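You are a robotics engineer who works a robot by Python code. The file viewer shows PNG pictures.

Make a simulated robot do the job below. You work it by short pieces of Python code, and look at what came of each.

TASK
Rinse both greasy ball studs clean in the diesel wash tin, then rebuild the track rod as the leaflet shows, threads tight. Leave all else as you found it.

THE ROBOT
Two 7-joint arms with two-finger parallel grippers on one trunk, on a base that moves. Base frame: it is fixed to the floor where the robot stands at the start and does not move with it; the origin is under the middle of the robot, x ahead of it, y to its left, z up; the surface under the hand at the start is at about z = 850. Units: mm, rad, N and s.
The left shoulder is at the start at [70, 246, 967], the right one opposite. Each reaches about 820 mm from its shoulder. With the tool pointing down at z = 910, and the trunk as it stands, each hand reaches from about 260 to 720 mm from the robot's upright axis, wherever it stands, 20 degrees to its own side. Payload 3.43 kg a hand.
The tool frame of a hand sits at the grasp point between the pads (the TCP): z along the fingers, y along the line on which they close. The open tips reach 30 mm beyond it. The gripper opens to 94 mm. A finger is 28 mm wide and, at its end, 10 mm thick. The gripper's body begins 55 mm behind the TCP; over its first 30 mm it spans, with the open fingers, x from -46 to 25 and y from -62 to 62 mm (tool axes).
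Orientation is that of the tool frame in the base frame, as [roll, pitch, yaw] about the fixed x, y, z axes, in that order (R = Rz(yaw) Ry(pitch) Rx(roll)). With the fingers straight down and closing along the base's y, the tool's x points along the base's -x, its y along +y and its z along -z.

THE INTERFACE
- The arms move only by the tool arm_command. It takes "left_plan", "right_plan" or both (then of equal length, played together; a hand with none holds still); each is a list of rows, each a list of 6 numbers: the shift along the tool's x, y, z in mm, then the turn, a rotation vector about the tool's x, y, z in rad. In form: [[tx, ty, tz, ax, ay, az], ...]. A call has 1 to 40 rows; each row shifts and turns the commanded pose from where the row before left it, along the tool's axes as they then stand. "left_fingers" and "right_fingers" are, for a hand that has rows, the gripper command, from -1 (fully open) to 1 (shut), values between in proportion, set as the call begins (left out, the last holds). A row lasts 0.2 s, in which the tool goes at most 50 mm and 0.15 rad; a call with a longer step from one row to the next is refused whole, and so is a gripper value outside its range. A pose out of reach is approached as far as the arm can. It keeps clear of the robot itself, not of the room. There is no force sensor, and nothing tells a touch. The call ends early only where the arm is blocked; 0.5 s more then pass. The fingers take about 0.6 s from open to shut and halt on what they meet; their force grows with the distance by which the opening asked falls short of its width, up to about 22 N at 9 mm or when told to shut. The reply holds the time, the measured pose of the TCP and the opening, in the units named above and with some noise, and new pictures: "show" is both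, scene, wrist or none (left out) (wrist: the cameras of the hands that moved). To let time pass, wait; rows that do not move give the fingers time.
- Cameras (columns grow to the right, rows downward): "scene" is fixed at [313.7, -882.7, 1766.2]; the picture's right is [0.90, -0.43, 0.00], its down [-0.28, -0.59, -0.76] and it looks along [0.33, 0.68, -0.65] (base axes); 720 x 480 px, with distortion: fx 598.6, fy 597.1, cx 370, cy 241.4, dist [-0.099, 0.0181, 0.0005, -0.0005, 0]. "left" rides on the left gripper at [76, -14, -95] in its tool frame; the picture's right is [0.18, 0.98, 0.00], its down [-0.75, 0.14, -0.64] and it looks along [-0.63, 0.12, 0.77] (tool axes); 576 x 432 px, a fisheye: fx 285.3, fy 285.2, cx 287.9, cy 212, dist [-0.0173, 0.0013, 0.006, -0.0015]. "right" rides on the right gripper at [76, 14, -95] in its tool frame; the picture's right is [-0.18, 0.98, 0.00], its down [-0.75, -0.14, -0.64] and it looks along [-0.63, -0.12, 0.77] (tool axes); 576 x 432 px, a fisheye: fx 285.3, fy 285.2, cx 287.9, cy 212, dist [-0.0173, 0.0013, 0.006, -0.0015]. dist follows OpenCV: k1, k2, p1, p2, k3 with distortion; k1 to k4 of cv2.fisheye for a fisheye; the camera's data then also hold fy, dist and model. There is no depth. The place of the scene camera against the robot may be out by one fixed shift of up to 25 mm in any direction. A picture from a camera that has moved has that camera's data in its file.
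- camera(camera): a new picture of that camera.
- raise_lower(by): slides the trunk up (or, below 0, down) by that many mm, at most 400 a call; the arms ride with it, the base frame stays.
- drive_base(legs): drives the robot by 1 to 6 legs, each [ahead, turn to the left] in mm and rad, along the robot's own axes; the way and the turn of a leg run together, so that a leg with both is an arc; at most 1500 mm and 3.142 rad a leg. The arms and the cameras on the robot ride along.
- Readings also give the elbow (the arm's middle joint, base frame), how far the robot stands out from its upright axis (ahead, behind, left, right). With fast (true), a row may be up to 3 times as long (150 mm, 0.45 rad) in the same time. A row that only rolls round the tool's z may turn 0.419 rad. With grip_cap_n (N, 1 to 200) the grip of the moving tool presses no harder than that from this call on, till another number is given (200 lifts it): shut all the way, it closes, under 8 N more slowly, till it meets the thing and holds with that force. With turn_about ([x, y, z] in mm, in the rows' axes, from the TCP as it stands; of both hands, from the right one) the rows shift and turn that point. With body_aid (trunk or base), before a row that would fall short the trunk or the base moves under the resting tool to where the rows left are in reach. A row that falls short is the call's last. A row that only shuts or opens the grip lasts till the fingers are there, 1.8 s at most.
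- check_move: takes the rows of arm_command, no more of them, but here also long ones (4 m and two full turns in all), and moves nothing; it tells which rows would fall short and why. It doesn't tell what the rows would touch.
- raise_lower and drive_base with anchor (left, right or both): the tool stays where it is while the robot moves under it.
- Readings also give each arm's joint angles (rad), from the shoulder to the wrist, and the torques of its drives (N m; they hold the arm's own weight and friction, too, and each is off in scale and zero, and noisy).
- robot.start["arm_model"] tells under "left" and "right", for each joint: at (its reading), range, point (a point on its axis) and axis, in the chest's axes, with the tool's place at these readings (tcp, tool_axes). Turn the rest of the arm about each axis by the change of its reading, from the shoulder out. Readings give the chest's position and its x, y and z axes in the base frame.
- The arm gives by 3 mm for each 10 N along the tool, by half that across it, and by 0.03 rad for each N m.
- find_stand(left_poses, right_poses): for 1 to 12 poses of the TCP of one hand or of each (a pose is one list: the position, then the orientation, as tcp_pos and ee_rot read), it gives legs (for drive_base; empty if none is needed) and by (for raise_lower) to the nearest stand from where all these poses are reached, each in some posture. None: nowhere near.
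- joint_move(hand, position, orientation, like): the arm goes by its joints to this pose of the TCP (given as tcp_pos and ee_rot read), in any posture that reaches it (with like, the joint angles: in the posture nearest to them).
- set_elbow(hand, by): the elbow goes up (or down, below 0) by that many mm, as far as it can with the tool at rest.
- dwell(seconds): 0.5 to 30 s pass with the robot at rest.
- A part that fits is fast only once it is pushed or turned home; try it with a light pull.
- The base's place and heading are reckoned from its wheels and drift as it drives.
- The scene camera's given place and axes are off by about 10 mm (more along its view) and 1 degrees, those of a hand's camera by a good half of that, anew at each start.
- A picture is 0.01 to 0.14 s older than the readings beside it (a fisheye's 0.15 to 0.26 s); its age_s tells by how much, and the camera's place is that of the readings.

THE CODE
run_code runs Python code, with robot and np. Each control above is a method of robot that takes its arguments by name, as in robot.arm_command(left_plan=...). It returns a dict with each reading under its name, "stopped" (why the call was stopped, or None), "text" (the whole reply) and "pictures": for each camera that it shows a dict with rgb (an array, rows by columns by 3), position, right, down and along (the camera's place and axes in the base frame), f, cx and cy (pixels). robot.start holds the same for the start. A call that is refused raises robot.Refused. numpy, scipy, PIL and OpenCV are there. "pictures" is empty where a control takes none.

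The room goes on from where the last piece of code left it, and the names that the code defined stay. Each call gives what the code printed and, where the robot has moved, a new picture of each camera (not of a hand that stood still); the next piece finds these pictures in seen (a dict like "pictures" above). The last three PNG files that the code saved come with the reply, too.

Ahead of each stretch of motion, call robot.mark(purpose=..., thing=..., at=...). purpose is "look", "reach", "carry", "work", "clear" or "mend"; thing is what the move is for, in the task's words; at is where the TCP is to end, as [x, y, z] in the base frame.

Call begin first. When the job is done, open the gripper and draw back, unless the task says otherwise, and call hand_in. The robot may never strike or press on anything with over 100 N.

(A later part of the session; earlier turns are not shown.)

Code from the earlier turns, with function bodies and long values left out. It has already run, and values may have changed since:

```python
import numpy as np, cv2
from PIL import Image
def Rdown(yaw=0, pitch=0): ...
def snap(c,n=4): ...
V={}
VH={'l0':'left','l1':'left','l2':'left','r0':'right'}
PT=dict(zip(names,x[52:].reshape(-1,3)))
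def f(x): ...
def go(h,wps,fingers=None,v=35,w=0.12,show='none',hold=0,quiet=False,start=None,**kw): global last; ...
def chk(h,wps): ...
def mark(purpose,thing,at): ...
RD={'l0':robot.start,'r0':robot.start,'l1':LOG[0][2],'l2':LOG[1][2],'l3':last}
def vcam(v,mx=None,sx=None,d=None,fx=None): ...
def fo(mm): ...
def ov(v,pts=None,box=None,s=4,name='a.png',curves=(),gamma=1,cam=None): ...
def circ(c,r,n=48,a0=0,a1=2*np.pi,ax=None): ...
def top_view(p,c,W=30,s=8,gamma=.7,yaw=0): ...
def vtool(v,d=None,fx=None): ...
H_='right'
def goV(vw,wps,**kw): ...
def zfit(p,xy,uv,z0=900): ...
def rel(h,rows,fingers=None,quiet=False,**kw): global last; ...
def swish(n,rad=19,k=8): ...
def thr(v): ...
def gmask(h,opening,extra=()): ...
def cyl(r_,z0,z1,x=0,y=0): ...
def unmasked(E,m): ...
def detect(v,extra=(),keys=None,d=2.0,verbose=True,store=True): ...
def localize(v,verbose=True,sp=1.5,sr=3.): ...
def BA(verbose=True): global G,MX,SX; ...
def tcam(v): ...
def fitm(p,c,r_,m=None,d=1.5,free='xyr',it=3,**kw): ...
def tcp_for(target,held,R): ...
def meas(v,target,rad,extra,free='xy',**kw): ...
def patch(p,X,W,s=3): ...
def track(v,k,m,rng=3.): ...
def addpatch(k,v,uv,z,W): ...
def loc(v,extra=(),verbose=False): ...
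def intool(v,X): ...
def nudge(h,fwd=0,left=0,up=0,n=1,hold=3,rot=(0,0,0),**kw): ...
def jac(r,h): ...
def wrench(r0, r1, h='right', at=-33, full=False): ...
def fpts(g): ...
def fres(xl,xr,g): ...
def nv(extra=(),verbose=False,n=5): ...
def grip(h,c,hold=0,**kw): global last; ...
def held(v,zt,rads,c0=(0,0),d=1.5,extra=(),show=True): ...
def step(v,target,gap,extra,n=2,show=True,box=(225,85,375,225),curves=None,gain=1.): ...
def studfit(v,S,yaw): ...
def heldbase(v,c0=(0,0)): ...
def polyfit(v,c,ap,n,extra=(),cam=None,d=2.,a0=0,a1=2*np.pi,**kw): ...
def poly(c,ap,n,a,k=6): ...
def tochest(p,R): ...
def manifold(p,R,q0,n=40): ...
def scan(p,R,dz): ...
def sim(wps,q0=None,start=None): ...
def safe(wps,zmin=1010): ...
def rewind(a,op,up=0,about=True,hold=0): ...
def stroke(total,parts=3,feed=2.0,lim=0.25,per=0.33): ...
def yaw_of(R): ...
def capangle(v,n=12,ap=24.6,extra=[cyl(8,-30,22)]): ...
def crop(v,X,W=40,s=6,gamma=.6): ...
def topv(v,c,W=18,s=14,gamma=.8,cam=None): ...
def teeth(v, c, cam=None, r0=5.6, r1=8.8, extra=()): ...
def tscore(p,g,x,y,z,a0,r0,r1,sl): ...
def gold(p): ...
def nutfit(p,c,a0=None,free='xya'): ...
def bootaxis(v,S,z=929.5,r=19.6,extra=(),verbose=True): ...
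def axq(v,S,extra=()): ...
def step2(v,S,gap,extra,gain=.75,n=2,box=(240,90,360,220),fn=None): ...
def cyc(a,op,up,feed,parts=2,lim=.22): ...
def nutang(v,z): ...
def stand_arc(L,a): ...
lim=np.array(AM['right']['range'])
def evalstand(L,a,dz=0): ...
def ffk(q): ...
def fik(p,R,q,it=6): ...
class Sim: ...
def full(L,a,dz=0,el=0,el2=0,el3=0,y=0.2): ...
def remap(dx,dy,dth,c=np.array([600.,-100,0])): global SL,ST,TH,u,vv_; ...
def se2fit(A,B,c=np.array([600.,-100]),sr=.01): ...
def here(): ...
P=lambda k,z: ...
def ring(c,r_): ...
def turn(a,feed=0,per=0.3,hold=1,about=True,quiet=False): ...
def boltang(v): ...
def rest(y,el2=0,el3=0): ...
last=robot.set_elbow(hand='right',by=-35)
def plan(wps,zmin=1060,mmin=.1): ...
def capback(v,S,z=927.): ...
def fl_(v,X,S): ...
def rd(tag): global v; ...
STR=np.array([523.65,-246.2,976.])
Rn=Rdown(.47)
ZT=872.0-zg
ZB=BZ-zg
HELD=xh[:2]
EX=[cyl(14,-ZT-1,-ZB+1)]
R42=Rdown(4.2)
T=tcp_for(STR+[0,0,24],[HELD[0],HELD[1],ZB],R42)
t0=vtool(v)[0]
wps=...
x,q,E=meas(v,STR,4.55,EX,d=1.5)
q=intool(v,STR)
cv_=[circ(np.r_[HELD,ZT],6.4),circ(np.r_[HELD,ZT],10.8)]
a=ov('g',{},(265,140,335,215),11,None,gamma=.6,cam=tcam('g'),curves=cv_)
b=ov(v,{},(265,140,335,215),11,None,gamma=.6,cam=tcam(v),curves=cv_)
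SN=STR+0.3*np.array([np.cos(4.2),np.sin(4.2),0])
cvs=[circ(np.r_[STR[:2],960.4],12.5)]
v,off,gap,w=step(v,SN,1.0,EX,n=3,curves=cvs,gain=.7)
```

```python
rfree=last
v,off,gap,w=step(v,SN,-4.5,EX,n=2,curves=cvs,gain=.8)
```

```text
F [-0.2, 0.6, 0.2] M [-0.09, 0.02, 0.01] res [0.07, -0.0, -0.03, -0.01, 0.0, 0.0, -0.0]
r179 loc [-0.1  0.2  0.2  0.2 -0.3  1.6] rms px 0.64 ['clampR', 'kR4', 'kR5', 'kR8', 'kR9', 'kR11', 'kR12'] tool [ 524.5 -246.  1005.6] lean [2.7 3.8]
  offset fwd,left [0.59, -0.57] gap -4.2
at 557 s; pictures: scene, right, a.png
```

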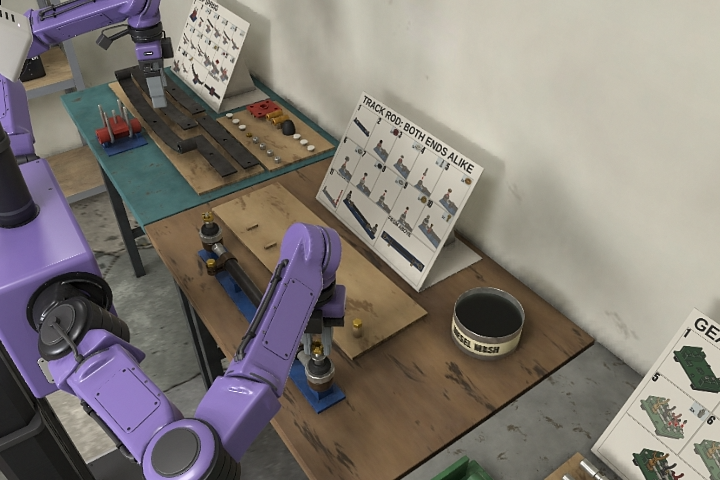

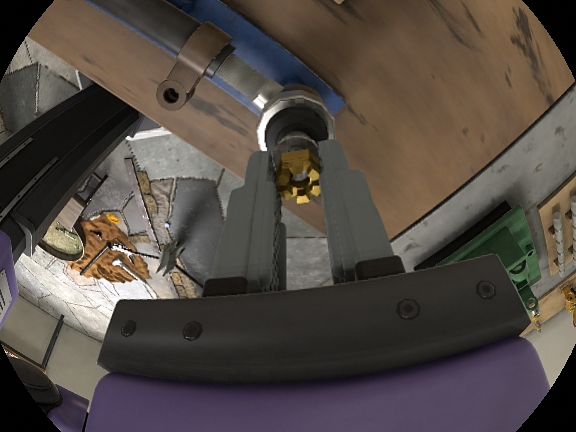

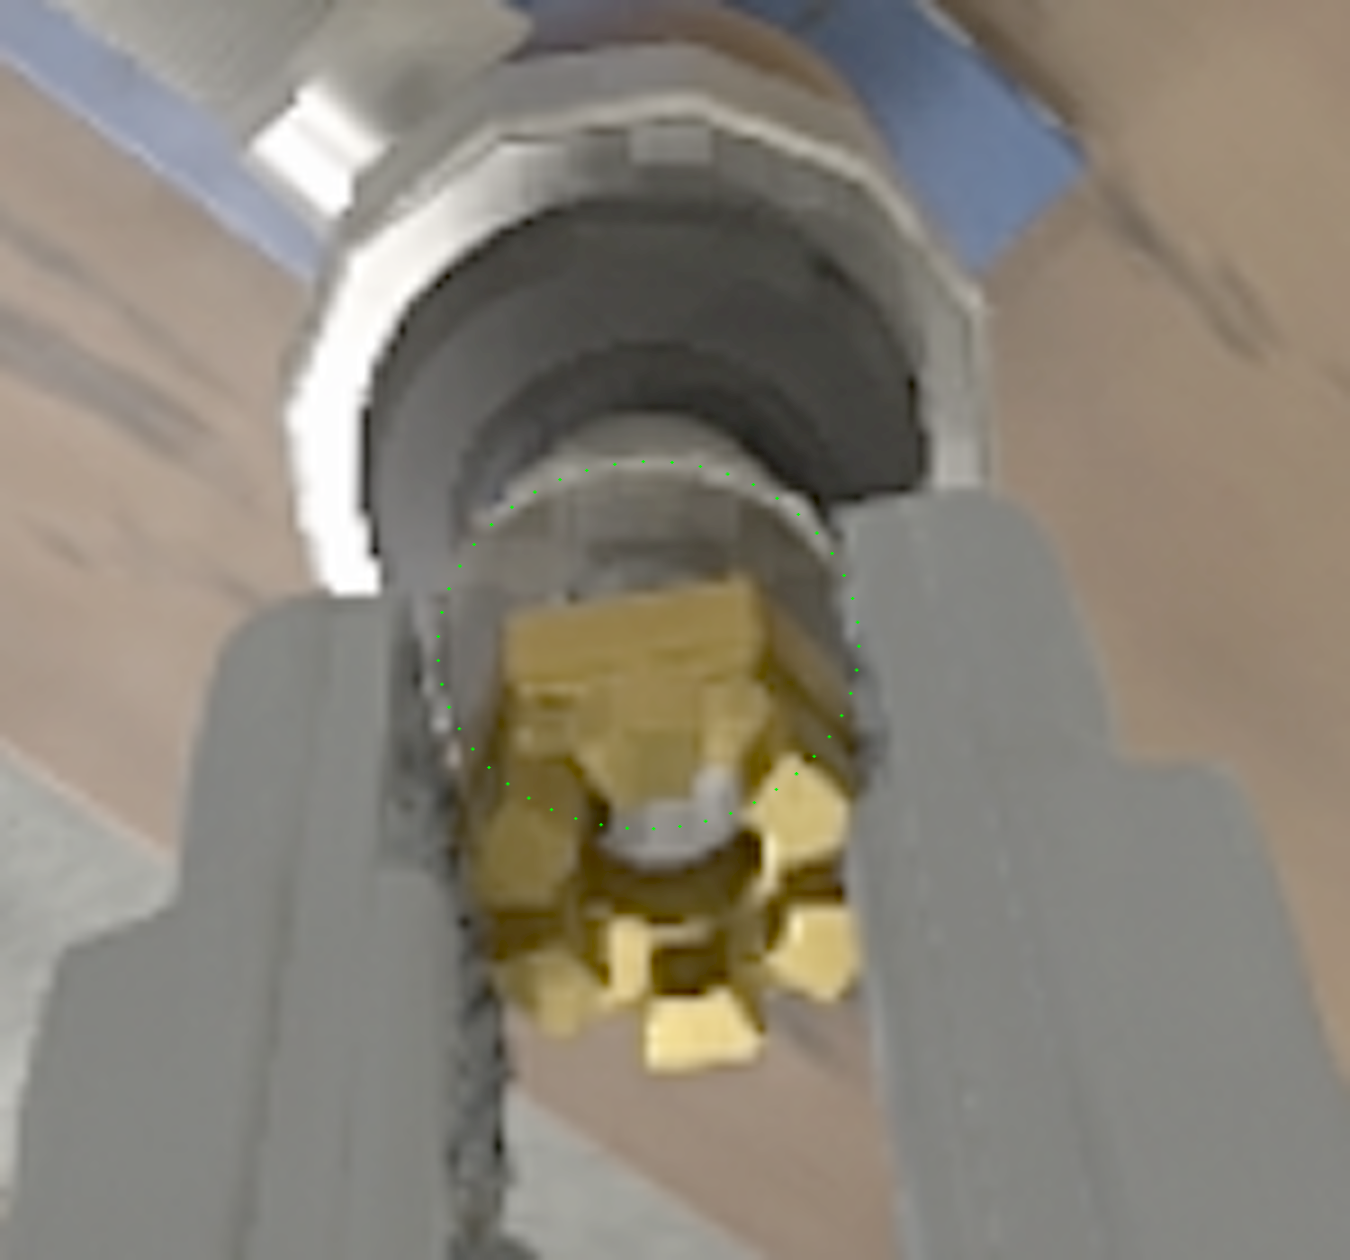

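```python
rfree=last
v,off,gap,w=step(v,SN,-11.5,EX,n=2,curves=cvs,gain=.5)
print(last['right_joint angles'],last['right_joint torques'],last["right joints allow a turn about the tool's z of"])
```

```text
F [-1.2, 3.8, 3.8] M [-0.13, 0.15, -0.01] res [0.08, 0.02, -0.04, -0.01, 0.0, 0.0, -0.0]
r180 loc [ 0.  -0.6  0.3  0.8 -0.3 -0.3] rms px 0.09 ['clampR', 'kR5', 'kR8', 'kR9', 'kR11', 'kR12'] tool [ 524.2 -245.9 1000.5] lean [2.8 1.3]
  offset fwd,left [0.46, -0.29] gap -9.2
[2.039, 1.496, 1.319, 2.171, -0.681, -2.14, -2.625] [9.81, -1.99, 6.65, 0.99, 0.69, -0.12, 0.0] [5.585, -0.349]
at 558 s; pictures: scene, right, a.png
```

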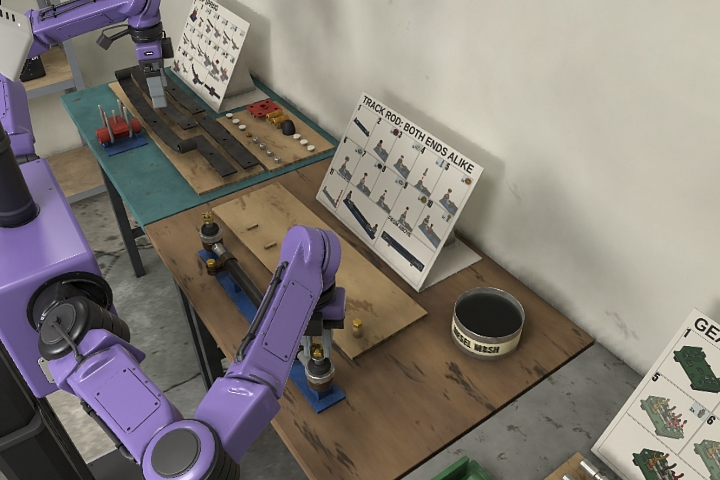

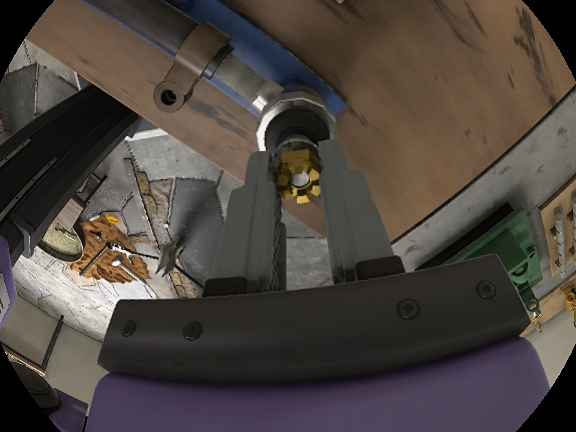

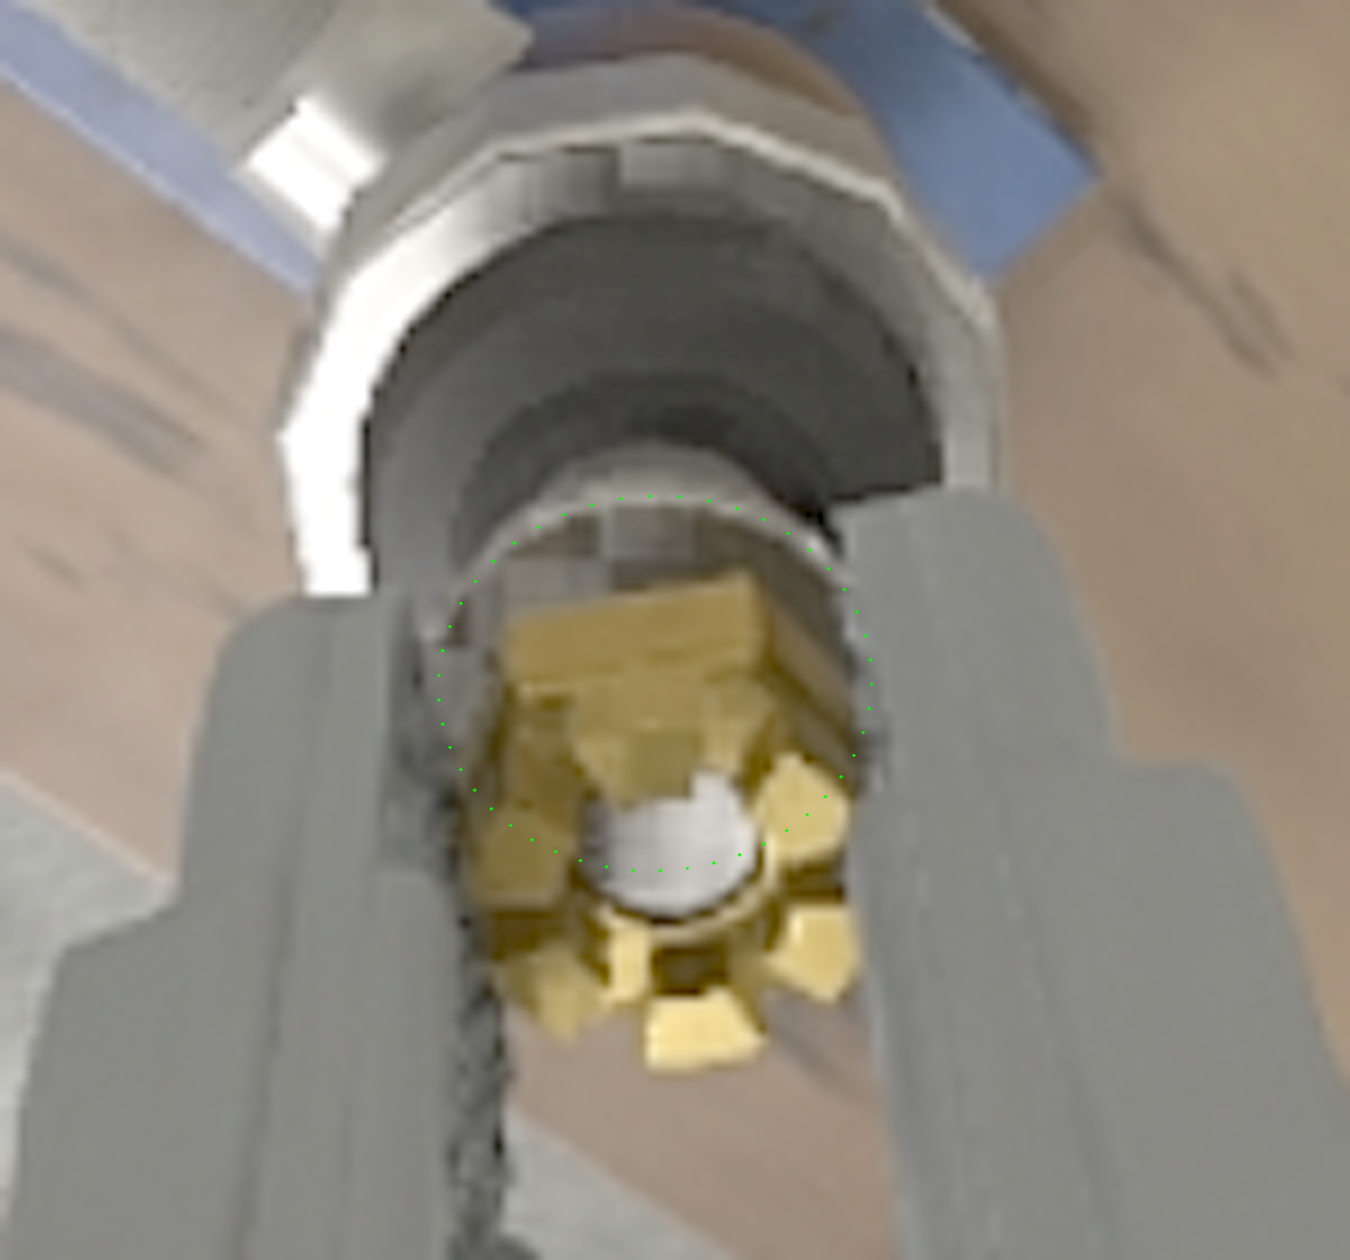

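```python
print(robot.check_move(right_plan=[[0,0,0,0,0,5.35/14]]*14)['text'][:300])
mark('work','castle nut (right end)',[524,-246,994.5])
tot=5.35
t=stroke(5.35,parts=3,feed=1.8,lim=.25); print(t,last['right_joint angles'],last['right_elbow'])
v=nv(EX); q=intool(v,STR); print('offset',q[:2]-HELD,'gap',ZB-q[2])
ov(v,{},(225,85,375,225),7,gamma=.55,curves=cvs)
```

```text
every row is in reach
t 559.9 q7 -0.86 tau7 -0.01 z 999.4 1001.0 xy [ 523.6 -246.9] open 21.2
t 561.6 q7 0.93 tau7 0.01 z 998.4 999.4 xy [ 523. -248.] open 21.2
t 563.3 q7 2.69 tau7 0.02 z 998.4 997.7 xy [ 522.9 -246.1] open 21.2
False [2.386, 1.482, 0.955, 2.173, -0.695, -2.094, 2.693] [278.8, -471.8, 1141.9]
r181 loc [ 1.   0.5  1.1  0.2 -0.7 14.2] rms px 0.05 ['kR4', 'kR10', 'kR11', 'kR12'] tool [ 523.5 -245.4  998.8] lean [ 3.3 -1.3]
offset [ 0.3 -0.2] gap -10.926283307164972
at 563 s; pictures: scene, right, a.png
```

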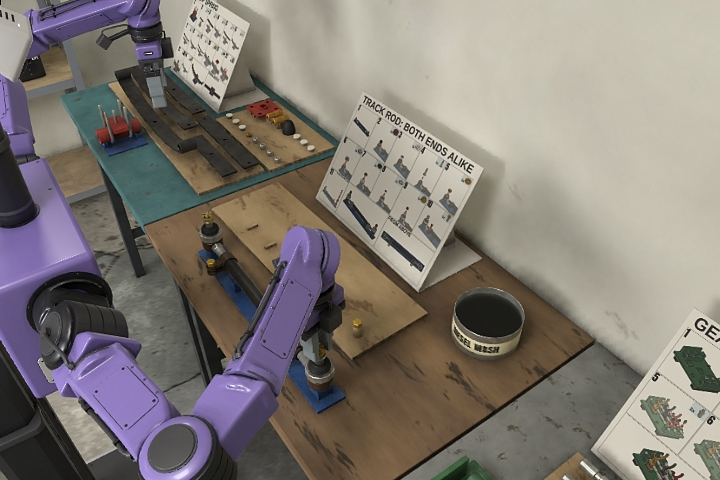

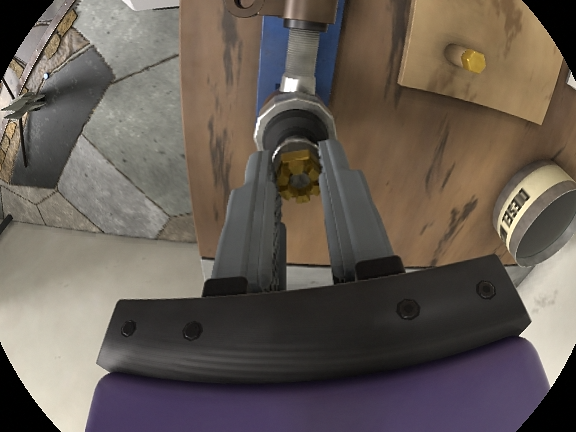

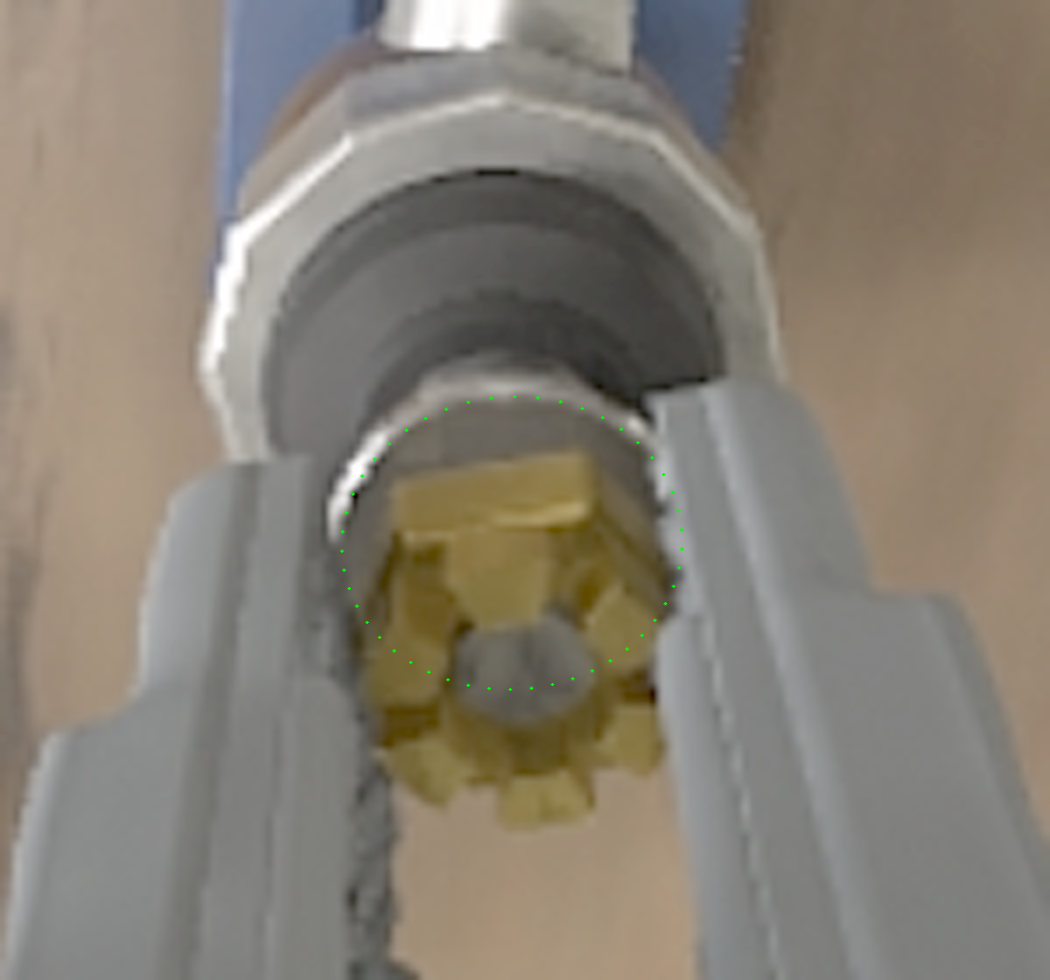

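```python
A=5*np.pi/3
t=cyc(A,35,2.4,1.4); tot+=A; print(t)
if not t:
    t=cyc(A,35,0.3,1.5); tot+=A; print(t)
v=nv(EX); q=intool(v,STR); print('turns %.2f'%(tot/2/np.pi),'offset',q[:2]-HELD,'gap',ZB-q[2])
ov(v,{},(225,85,375,225),7,gamma=.55,curves=cvs)
```

```text
rewound q [2.147, 1.491, 1.203, 2.171, -0.686, -2.124, -2.527] elbow [279.4, -469.2, 1135.5] [522.9, -246.0, 998.8] 35.4
open 21.4 [523.7, -246.9, 999.1] None
t 569.5 q7 0.08 tau7 0.02 z 998.2 997.7 xy [ 523.  -246.5] open 21.4
t 571.7 q7 2.68 tau7 0.02 z 997.6 996.6 xy [ 523.3 -247. ] open 21.4
False
rewound q [2.351, 1.48, 0.986, 2.169, -0.695, -2.096, -2.543] elbow [277.7, -472.2, 1142.2] [523.7, -247.3, 997.5] 35.5
open 21.5 [523.6, -247.4, 997.5] None
t 578.2 q7 0.06 tau7 0.01 z 996.5 995.8 xy [ 524.4 -248.3] open 21.5
t 580.3 q7 2.67 tau7 0.01 z 995.7 997.8 xy [ 523.7 -246.1] open 21.5
False
r182 loc [ 0.3  0.3 -0.1  0.3  0.5 13.4] rms px 0.05 ['kR4', 'kR10', 'kR11', 'kR12'] tool [ 523.8 -245.8  996.3] lean [ 0.9 -3.1]
turns 2.52 offset [-0.2 -0.3] gap -13.416589219997647
at 580 s; pictures: scene, a.png
```

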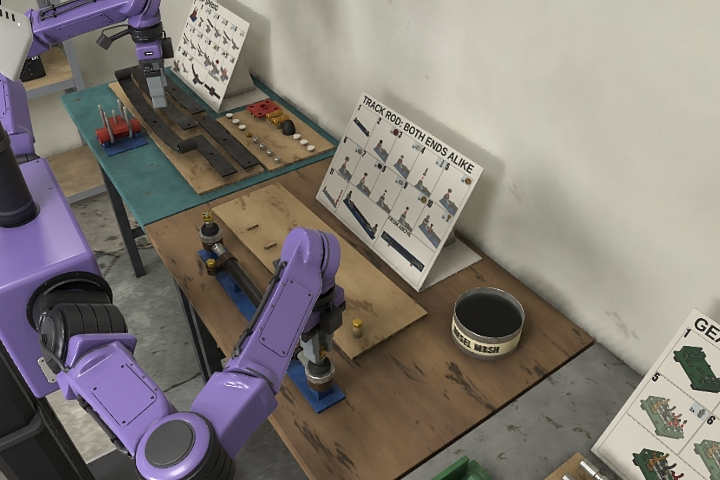

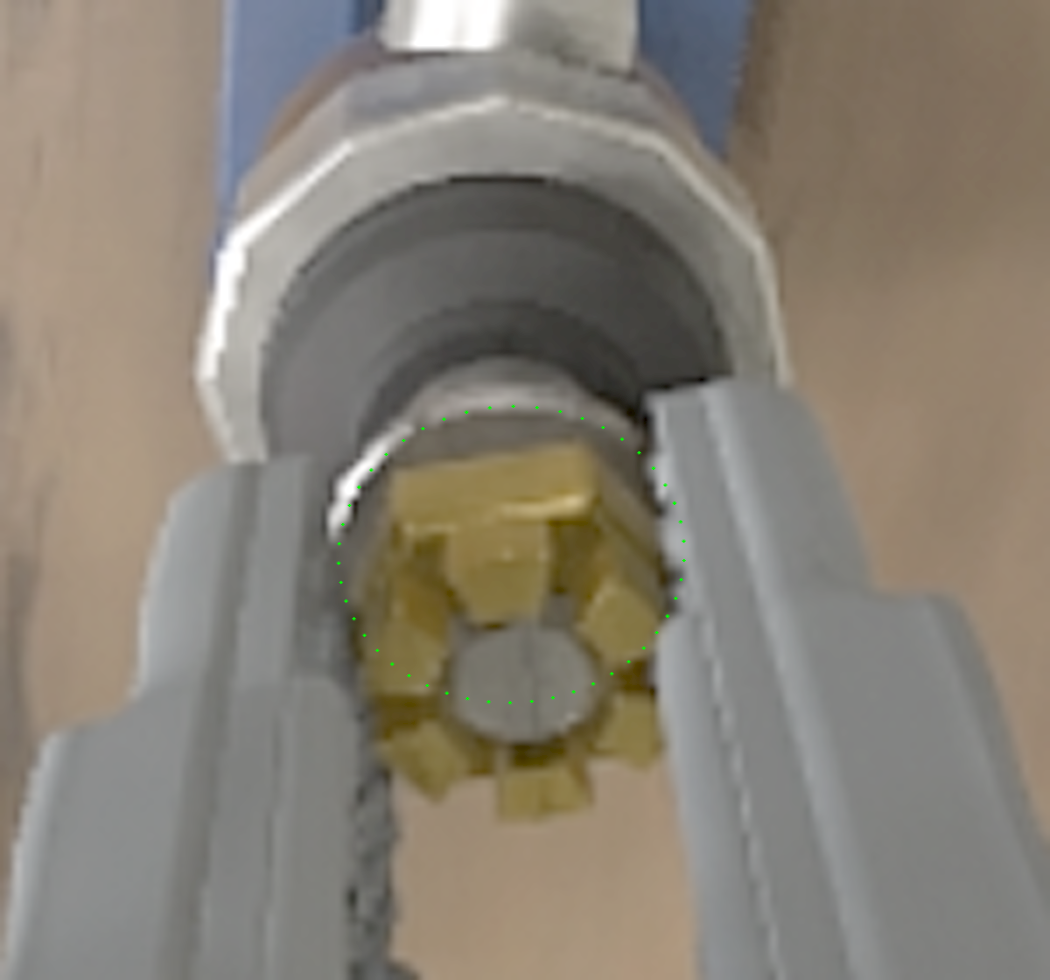

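```python
t=cyc(A,35,0.4,1.4,parts=2,lim=.15); tot+=A; print(t)
if not t:
    t=cyc(A,35,0.4,1.3,parts=4,lim=.15); tot+=A; print(t)
v=nv(EX); q=intool(v,STR); print('turns %.2f'%(tot/2/np.pi),'offset',q[:2]-HELD,'gap',ZB-q[2])
ov(v,{},(225,85,375,225),7,gamma=.55,curves=cvs)
```

```text
rewound q [2.424, 1.482, 0.908, 2.178, -0.703, -2.08, -2.557] elbow [277.4, -471.5, 1141.8] [522.4, -245.4, 995.8] 35.1
open 21.4 [523.8, -247.0, 996.5] None
t 586.8 q7 0.05 tau7 0.02 z 996.0 996.3 xy [ 523.4 -245.9] open 21.3
t 588.9 q7 2.66 tau7 0.02 z 994.7 994.3 xy [ 523.6 -247.5] open 21.3
False
rewound q [2.429, 1.48, 0.901, 2.175, -0.703, -2.079, -2.557] elbow [278.3, -471.3, 1139.5] [523.5, -247.0, 994.7] 35.4
open 21.5 [524.0, -246.6, 994.7] None
t 594.6 q7 -1.26 tau7 0.02 z 994.4 994.1 xy [ 524.1 -246.6] open 21.5
t 595.9 q7 0.04 tau7 0.01 z 993.7 994.1 xy [ 524. -247.] open 21.5
t 597.2 q7 1.34 tau7 0.01 z 993.3 993.6 xy [ 524. -247.] open 21.4
t 598.5 q7 2.65 tau7 0.06 z 994.5 994.8 xy [ 523.1 -245.5] open 24.0
False
r183 loc [ 0.1 -0.5  0.1 -0.3 -0.   0.1] rms px 0.01 ['kR4'] tool [ 523.5 -245.9  994.6] lean [ 0.9 -1.7]
turns 4.18 offset [-0.2  0.1] gap -15.214655664349443
at 598 s; pictures: scene, a.png
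```

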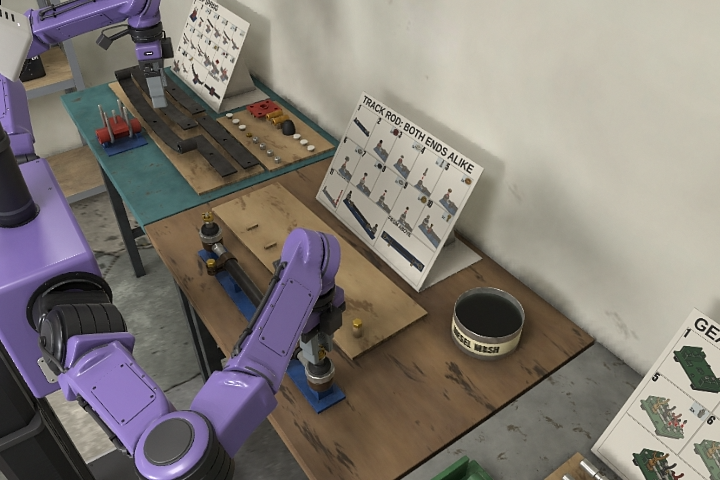

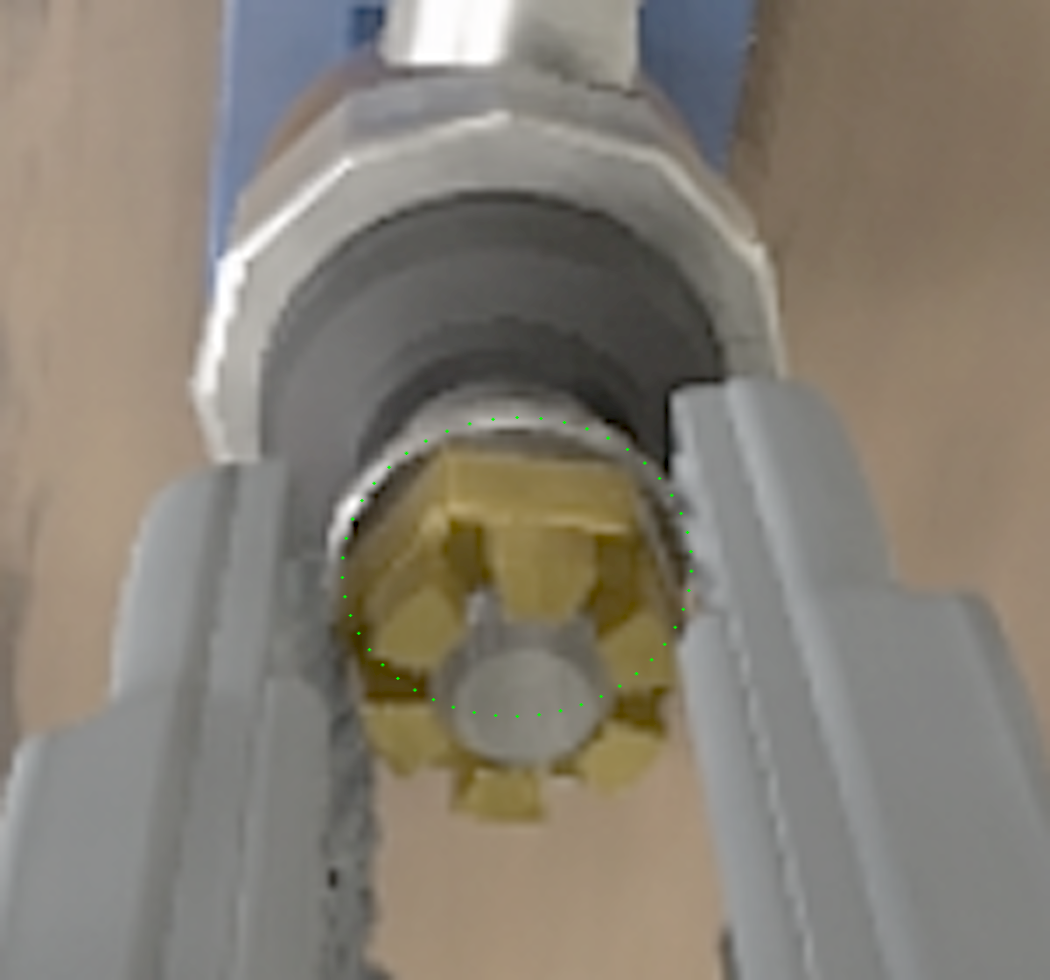

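```python
xa=nutfit(vcam(v),np.r_[STR[:2],975.4]); xb=nutfit(tcam(v),np.r_[HELD,975.4-vtool(v)[0][2]])
print(yaw_of(vtool(v)[1]), last['right_joint torques'])
x182=nutfit(vcam('r182'),np.r_[STR[:2],977.6]); print(yaw_of(vtool('r182')[1]))
```

```text
nut [523.643, -246.551, 0.648] ncc 0.51
 nut [0.596, -0.138, 0.748] ncc 0.51
-1.1462948407557274 [11.82, -5.4, 8.75, -0.79, 0.21, 0.33, 0.06]
 nut [523.824, -245.954, 0.952] ncc 0.43
-1.1344401381703941
at 598 s; pictures: none, as the robot has not moved
```

```python
rewind(.75,32,0.3,hold=1); grip(H_,1)
turn(.2,hold=2); turn(.22,hold=2)
v=nv(EX)
xa2=nutfit(vcam(v),np.r_[STR[:2],975.4]); print('tool yaw',yaw_of(vtool(v)[1]))
ov(v,{},(225,85,375,225),7,gamma=.55,curves=cvs)
```

```text
rewound q [2.628, 1.466, 0.689, 2.18, -0.714, -2.04, 1.906] elbow [272.2, -470.9, 1148.5] [523.2, -245.8, 993.9] 31.7
open 21.3 [523.2, -245.7, 993.9] None
t 601.1 q7 2.09 tau7 0.3 z 993.9 995.9 xy [ 523.2 -245.4] open 23.3
t 601.9 q7 2.32 tau7 0.22 z 994.4 995.9 xy [ 522.4 -245. ] open 24.4
r184 loc [ 0.2 -0.   0.4 -0.  -0.1  4.9] rms px 0.28 ['kR3', 'kR4'] tool [ 522.7 -245.1  994.6] lean [-0.3 -0.1]
 nut [523.318, -246.253, 0.626] ncc 0.43
tool yaw -0.8046570646049914
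at 602 s; pictures: scene, right, a.png
```

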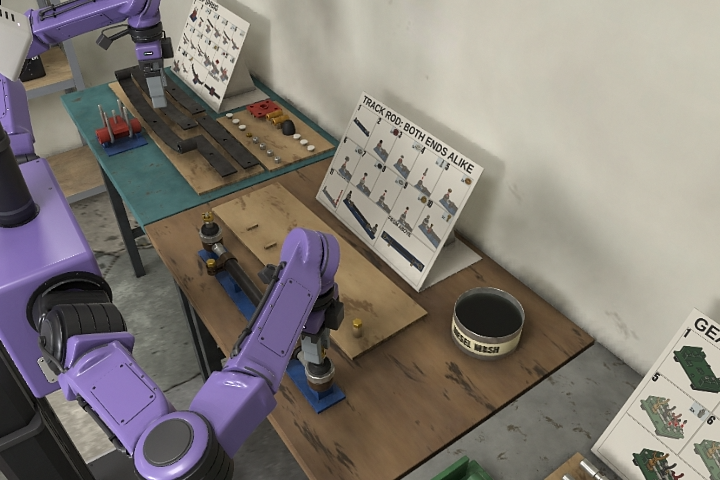

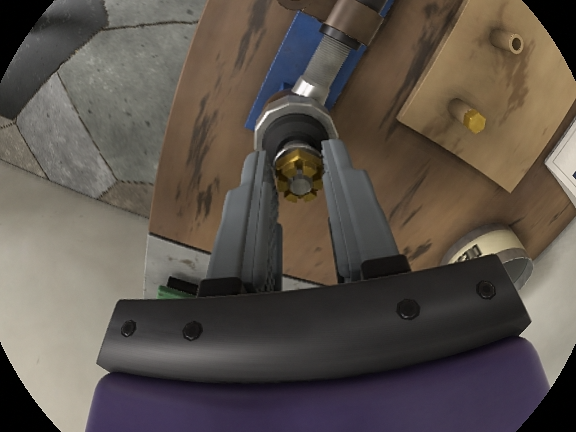

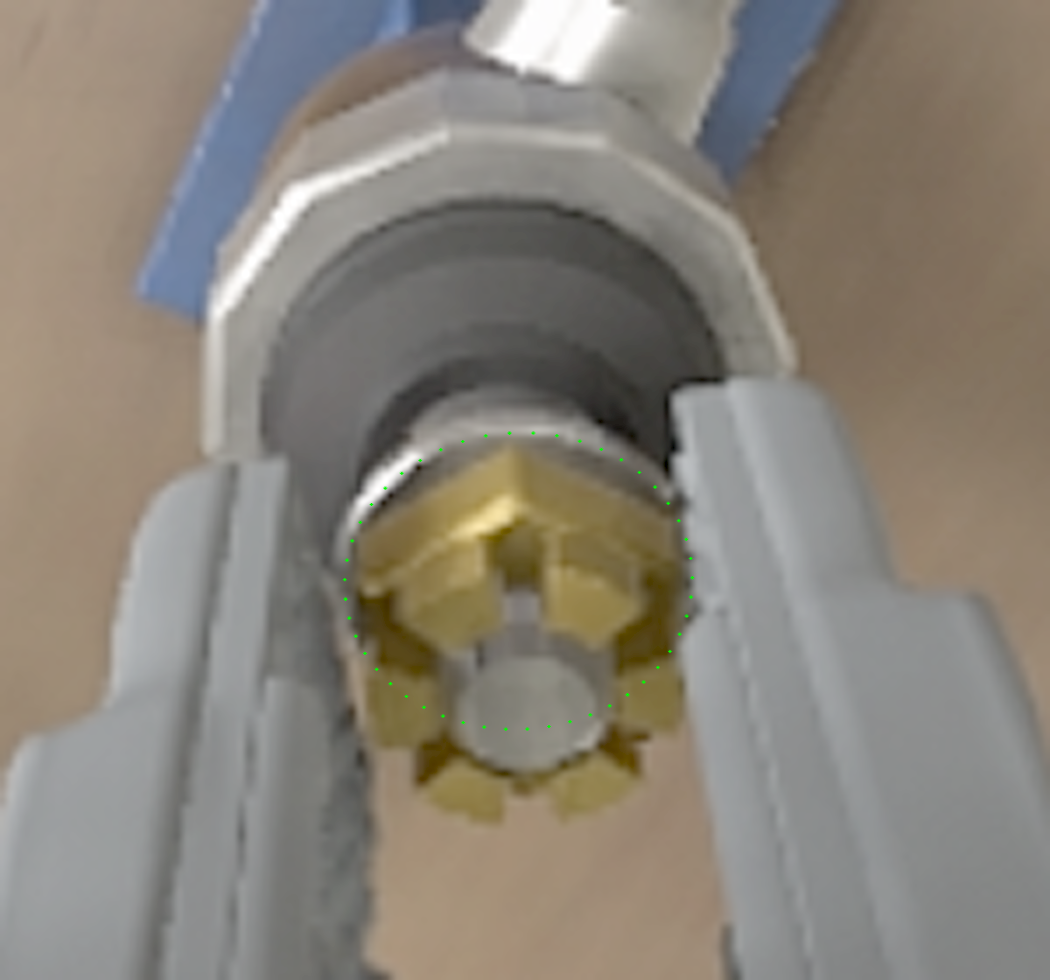

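```python
ims=[]
for vv in ['r175','r176']:
    x=polyfit(vv,PT['boltR'],8.2,6); print(vv,x)
    ims.append(crop(vv,PT['boltR'],40,6))
Image.fromarray(np.hstack(ims)).save('a.png')
```

```text
 poly [640.68, -154.873, 8.679, 0.727] e 0.22 168
r175 [ 640.7 -154.9    8.7    0.7]
 poly [640.827, -155.382, 8.378, 0.72] e 0.29 169
r176 [ 640.8 -155.4    8.4    0.7]
at 602 s; pictures: a.png
```

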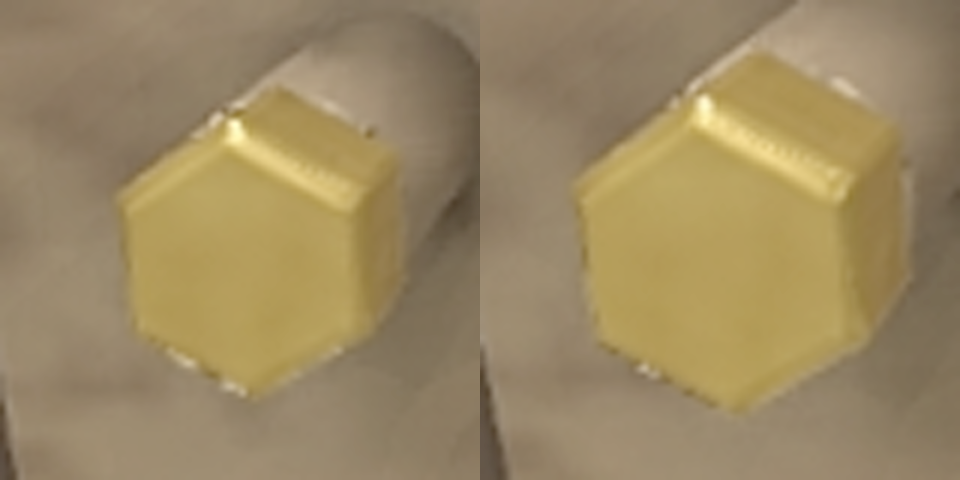

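```python
PT['boltR']=np.array([640.7,-155.1,895.2]); CR=PT['clampR'].copy(); print(CR, lim.round(2).tolist())
for yp in [0.2,1.248,2.295]:
  for el in [0,40,80]:
    s=Sim(here(),0,last['right_joint angles']); s.tag='out'; s.to([523,-246,1018])
    if el: s.elbow(el)
    s.tag='pick'; s.to([600,-190,1010],(yp-.8)/2); s.to(P('boltR',950),yp); s.to(P('boltR',920)); s.to(P('boltR',975))
    s.tag='carry'; s.to([560,-160,1010],(yp+4.2)/2); s.to(np.r_[CR[:2],1000],4.2); s.to(np.r_[CR[:2],946]); q0=s.q.copy()
    for k in range(5):
        s.tag='st%d'%k; s.to(s.p-[0,0,1],4.2-5.24); q1=s.q.copy(); s.to(s.p,4.2)
    print(yp,el,s.rep(),q0.round(2).tolist(),q1.round(2).tolist())
```

```text
[ 472.5 -172.3  906.8] [[-1.15, 2.97], [-0.4, 2.57], [-2.57, 2.57], [0.03, 2.51], [-2.86, 2.86], [-2.86, 2.86], [-3.0, 3.0]]
0.2 0 {'out': (np.float64(0.26), 1, 1159), 'pick': (np.float64(0.35), 1, 1195), 'carry': (np.float64(0.11), 4, 1129), 'st0': (np.float64(0.11), 4, 1129), 'st1': (np.float64(0.11), 4, 1128), 'st2': (np.float64(0.11), 4, 1128), 'st3': (np.float64(0.11), 4, 1128), 'st4': (np.float64(0.11), 4, 1128)} [1.76, 1.42, 1.44, 2.4, -0.88, -1.93, -2.44] [2.02, 1.41, 1.16, 2.4, -0.91, -1.86, 2.77]
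0.2 40 {'out': (np.float64(0.26), 1, 1159), 'pick': (np.float64(0.16), 1, 1213), 'carry': (np.float64(0.11), 4, 1134), 'st0': (np.float64(0.11), 4, 1134), 'st1': (np.float64(0.11), 4, 1133), 'st2': (np.float64(0.11), 4, 1133), 'st3': (np.float64(0.11), 4, 1133), 'st4': (np.float64(0.11), 4, 1132)} [1.87, 1.42, 1.32, 2.4, -0.89, -1.91, -2.45] [2.14, 1.4, 1.03, 2.4, -0.91, -1.84, 2.75]
0.2 80 {'out': (np.float64(0.26), 1, 1159), 'pick': (np.float64(0.09), 1, 1221), 'carry': (np.float64(0.11), 4, 1136), 'st0': (np.float64(0.11), 4, 1136), 'st1': (np.float64(0.11), 4, 1135), 'st2': (np.float64(0.11), 4, 1135), 'st3': (np.float64(0.11), 4, 1135), 'st4': (np.float64(0.11), 4, 1134)} [1.92, 1.41, 1.27, 2.4, -0.89, -1.9, -2.46] [2.2, 1.39, 0.97, 2.4, -0.91, -1.82, 2.74]
1.248 0 {'out': (np.float64(0.26), 1, 1159), 'pick': (np.float64(0.35), 1, 1175), 'carry': (np.float64(0.11), 4, 1129), 'st0': (np.float64(0.11), 4, 1129), 'st1': (np.float64(0.11), 4, 1129), 'st2': (np.float64(0.11), 4, 1128), 'st3': (np.float64(0.11), 4, 1128), 'st4': (np.float64(0.11), 4, 1128)} [1.77, 1.42, 1.43, 2.4, -0.88, -1.93, -2.44] [2.02, 1.41, 1.15, 2.4, -0.91, -1.86, 2.76]
1.248 40 {'out': (np.float64(0.26), 1, 1159), 'pick': (np.float64(0.13), 1, 1190), 'carry': (np.float64(0.11), 4, 1134), 'st0': (np.float64(0.11), 4, 1134), 'st1': (np.float64(0.11), 4, 1134), 'st2': (np.float64(0.11), 4, 1133), 'st3': (np.float64(0.11), 4, 1133), 'st4': (np.float64(0.11), 4, 1133)} [1.88, 1.42, 1.31, 2.4, -0.89, -1.91, -2.45] [2.15, 1.4, 1.02, 2.4, -0.91, -1.83, 2.75]
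1.248 80 {'out': (np.float64(0.26), 1, 1159), 'pick': (np.float64(0.04), 1, 1197), 'carry': (np.float64(0.11), 4, 1136), 'st0': (np.float64(0.11), 4, 1136), 'st1': (np.float64(0.11), 4, 1136), 'st2': (np.float64(0.11), 4, 1135), 'st3': (np.float64(0.11), 4, 1135), 'st4': (np.float64(0.11), 4, 1135)} [1.93, 1.41, 1.27, 2.4, -0.89, -1.9, -2.46] [2.2, 1.39, 0.97, 2.4, -0.91, -1.82, 2.74]
2.295 0 {'out': (np.float64(0.26), 1, 1159), 'pick': (np.float64(0.33), 1, 1157), 'carry': (np.float64(0.11), 4, 1130), 'st0': (np.float64(0.11), 4, 1129), 'st1': (np.float64(0.11), 4, 1129), 'st2': (np.float64(0.11), 4, 1129), 'st3': (np.float64(0.11), 4, 1129), 'st4': (np.float64(0.11), 4, 1128)} [1.78, 1.42, 1.42, 2.4, -0.88, -1.93, -2.44] [2.03, 1.41, 1.14, 2.4, -0.91, -1.86, 2.76]
2.295 40 {'out': (np.float64(0.26), 1, 1159), 'pick': (np.float64(0.09), 1, 1171), 'carry': (np.float64(0.11), 4, 1135), 'st0': (np.float64(0.11), 4, 1134), 'st1': (np.float64(0.11), 4, 1134), 'st2': (np.float64(0.11), 4, 1134), 'st3': (np.float64(0.11), 4, 1133), 'st4': (np.float64(0.11), 4, 1133)} [1.89, 1.41, 1.3, 2.4, -0.89, -1.91, -2.45] [2.16, 1.39, 1.01, 2.4, -0.91, -1.83, 2.75]
2.295 80 {'out': (np.float64(0.26), 1, 1159), 'pick': (np.float64(-0.02), 1, 1178), 'carry': (np.float64(0.11), 4, 1137), 'st0': (np.float64(0.11), 4, 1137), 'st1': (np.float64(0.11), 4, 1136), 'st2': (np.float64(0.11), 4, 1136), 'st3': (np.float64(0.11), 4, 1136), 'st4': (np.float64(0.11), 4, 1135)} [1.94, 1.41, 1.25, 2.4, -0.89, -1.9, -2.46] [2.22, 1.39, 0.95, 2.4, -0.91, -1.81, 2.74]
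at 602 s; pictures: none, as the robot has not moved
```

```python
Rb=Rdown(1.248); t0=vtool(v)[0]
w1=[(np.r_[t0[:2],1017],Rdown(-.8)),([600,-188,1005],Rdown(.4)),(P('boltR',958),Rdown(1.1)),(P('boltR',936),Rb)]
w2=[(P('boltR',920),Rb),(P('boltR',962),Rb),([575,-160,1008],Rdown(2.6)),(np.r_[CR[:2]+[10,2],1003],Rdown(4.05)),(np.r_[CR[:2],985],Rdown(4.35)),(np.r_[CR[:2],946],Rdown(4.35))]
w3=[(np.r_[CR[:2],945-i],Rdown(4.35-5.4*(i+1)/4)) for i in range(4)]
print(chk(H_,[(np.array(a,float),b) for a,b in w1+w2+w3])[:600])
```

```text
every row is in reach
at 602 s; pictures: scene
```

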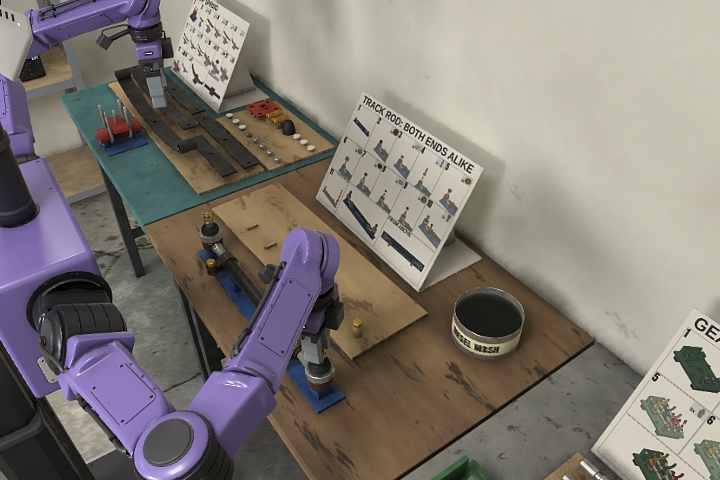

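```python
mark('clear','castle nut (right end)',[523,-246,1017])
rel(H_,[[0]*6]+[[0,0,-11.5,0,0,0]]*2,fingers=fo(33))
w1=[(np.array(a,float),b) for a,b in w1[1:]]
w1[0]=(np.array([600,-188,1010.]),Rdown(.4))
plan(w1)
mark('reach','clamp bolt (right end)',P('boltR',919.8))
go(H_,w1,hold=3,w=.14)
v=nv()
x=polyfit(v,PT['boltR'],8.2,6,d=3.); x=polyfit(v,np.r_[x[:2],895.2],8.2,6); q=intool(v,np.r_[x[:2],895.2]); print(q,yaw_of(vtool(v)[1]),(x[3]-yaw_of(vtool(v)[1])-np.pi/2+np.pi/6)%(np.pi/3)-np.pi/6)
ov(v,{'b':np.r_[x[:2],895.2]},(215,60,395,240),6,gamma=.55)
```

```text
t 603.2 pos [522.8, -246.5, 1017.4] rot [3.14, -0.001, 2.325] open 33.0 q7 2.37 tau [10.96, -5.29, 8.02, -1.31, -0.04, 0.03, -0.04]
every row is in reach | margin 0.39 elbow min 1175 [1.95, 0.95, 1.13, 1.72, -0.86, -1.69, 0.12]
right t 607.2 pos [ 640.  -155.5  935.5] err [-0.7 -0.4 -0.5] roterr [3.3 0.6 1.6] open 33.0 q [1.951, 0.951, 1.115, 1.716, -0.862, -1.681, 0.112]
r185 loc [ 0.2  0.4  0.2  0.2 -0.  -0.2] rms px 0.01 ['kR7'] tool [ 640.5 -155.2  935.4] lean [-0.7  2.6]
 poly [640.75, -154.657, 7.534, 0.704] e 0.28 179
 poly [640.748, -154.702, 7.529, 0.695] e 0.26 180
[  0.4  -0.1 -40.2] 1.2492931783003534 -0.03076133218644428
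at 607 s; pictures: scene, right, a.png
```

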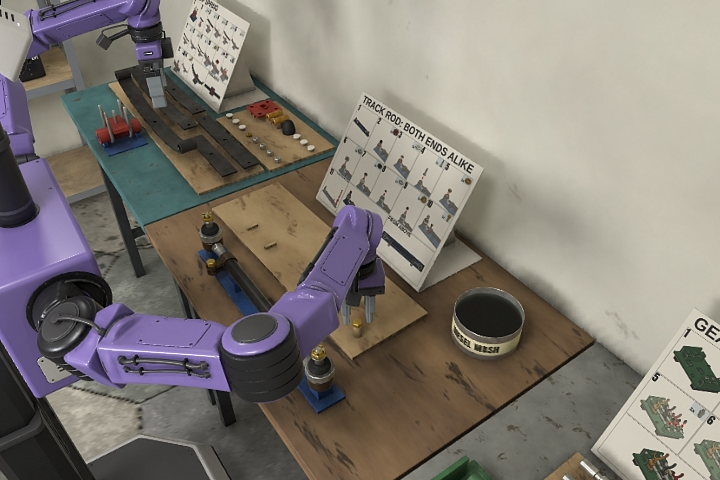

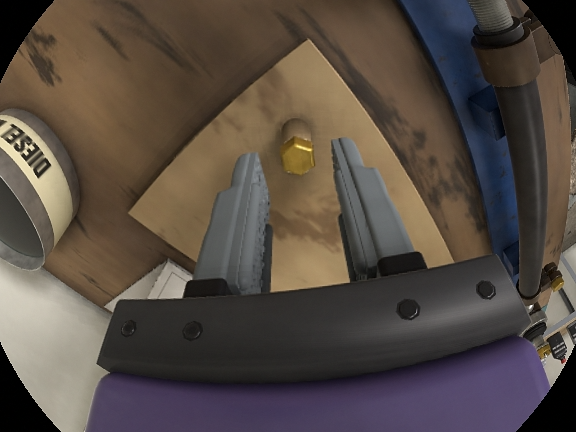

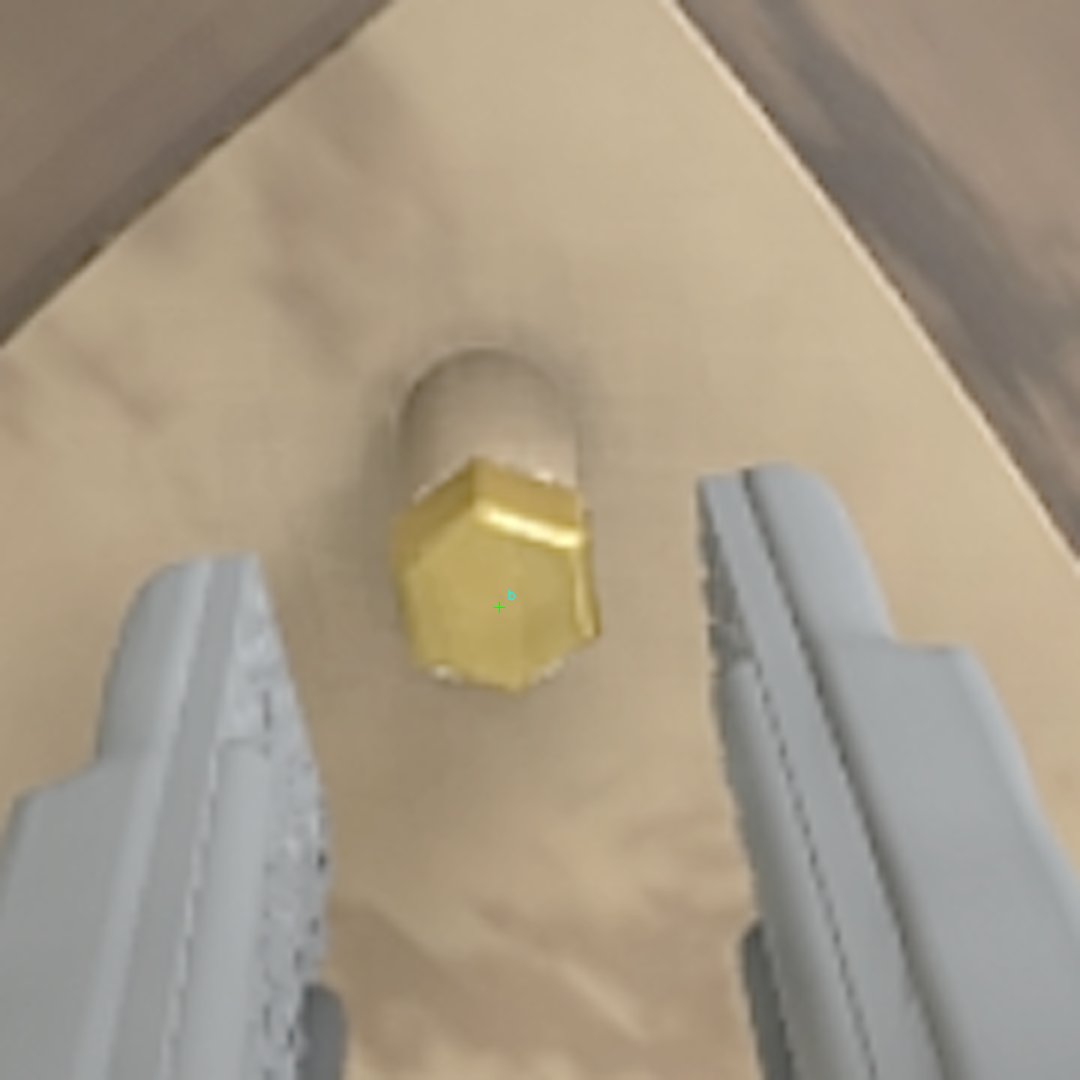

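```python
r0=last
nudge(H_,.6*q[0],.6*q[1],-(vtool(v)[0][2]-919.8),n=3)
w=wrench(r0,last)
v=nv()
x=polyfit(v,np.r_[x[:2],895.2],7.6,6); q=intool(v,np.r_[x[:2],895.2]); print(q)
assert abs(q[0])<2 and abs(q[1])<1.2
zg=vtool(v)[0][2]
grip(H_,1,hold=1)
ZT=895.2-zg; ZB=ZT-37.9
V['g']=snap(H_,5); VH['g']=H_; RD['g']=last
xh=polyfit('g',np.r_[q[:2],ZT],7.6,6,cam=tcam('g')); HELD=xh[:2]; print(HELD,ZT,ZB)
ov('g',{'n':np.r_[HELD,ZT]},(250,125,350,225),10,gamma=.55,cam=tcam('g'),curves=[poly(np.r_[HELD,ZT],xh[2],6,xh[3])])
```

```text
t 608.4 pos [640.5, -154.6, 920.4] rot [3.14, 0.001, -1.892] open 33.0 q7 0.11 tau [20.38, -0.37, 9.05, -0.67, 0.03, -0.12, -0.01]
F [0.8, -0.4, -0.6] M [0.02, 0.12, -0.03] res [-0.21, 0.03, 0.12, -0.01, -0.0, -0.01, 0.0]
r186 loc [-0.   0.2  0.2  0.1  0.1 -0.1] rms px 0.01 ['kR7'] tool [ 640.5 -154.   920.6] lean [-0.8  0.8]
 poly [641.142, -154.22, 7.696, 0.718] e 0.18 179
[ -0.1  -0.7 -25.4]
open 16.1 [640.4, -154.7, 919.5] None
 poly [-0.239, -0.787, 7.758, 0.605] e 0.11 64
[-0.2 -0.8] -25.394008778523357 -63.294008778523356
at 609 s; pictures: scene, right, a.png
```

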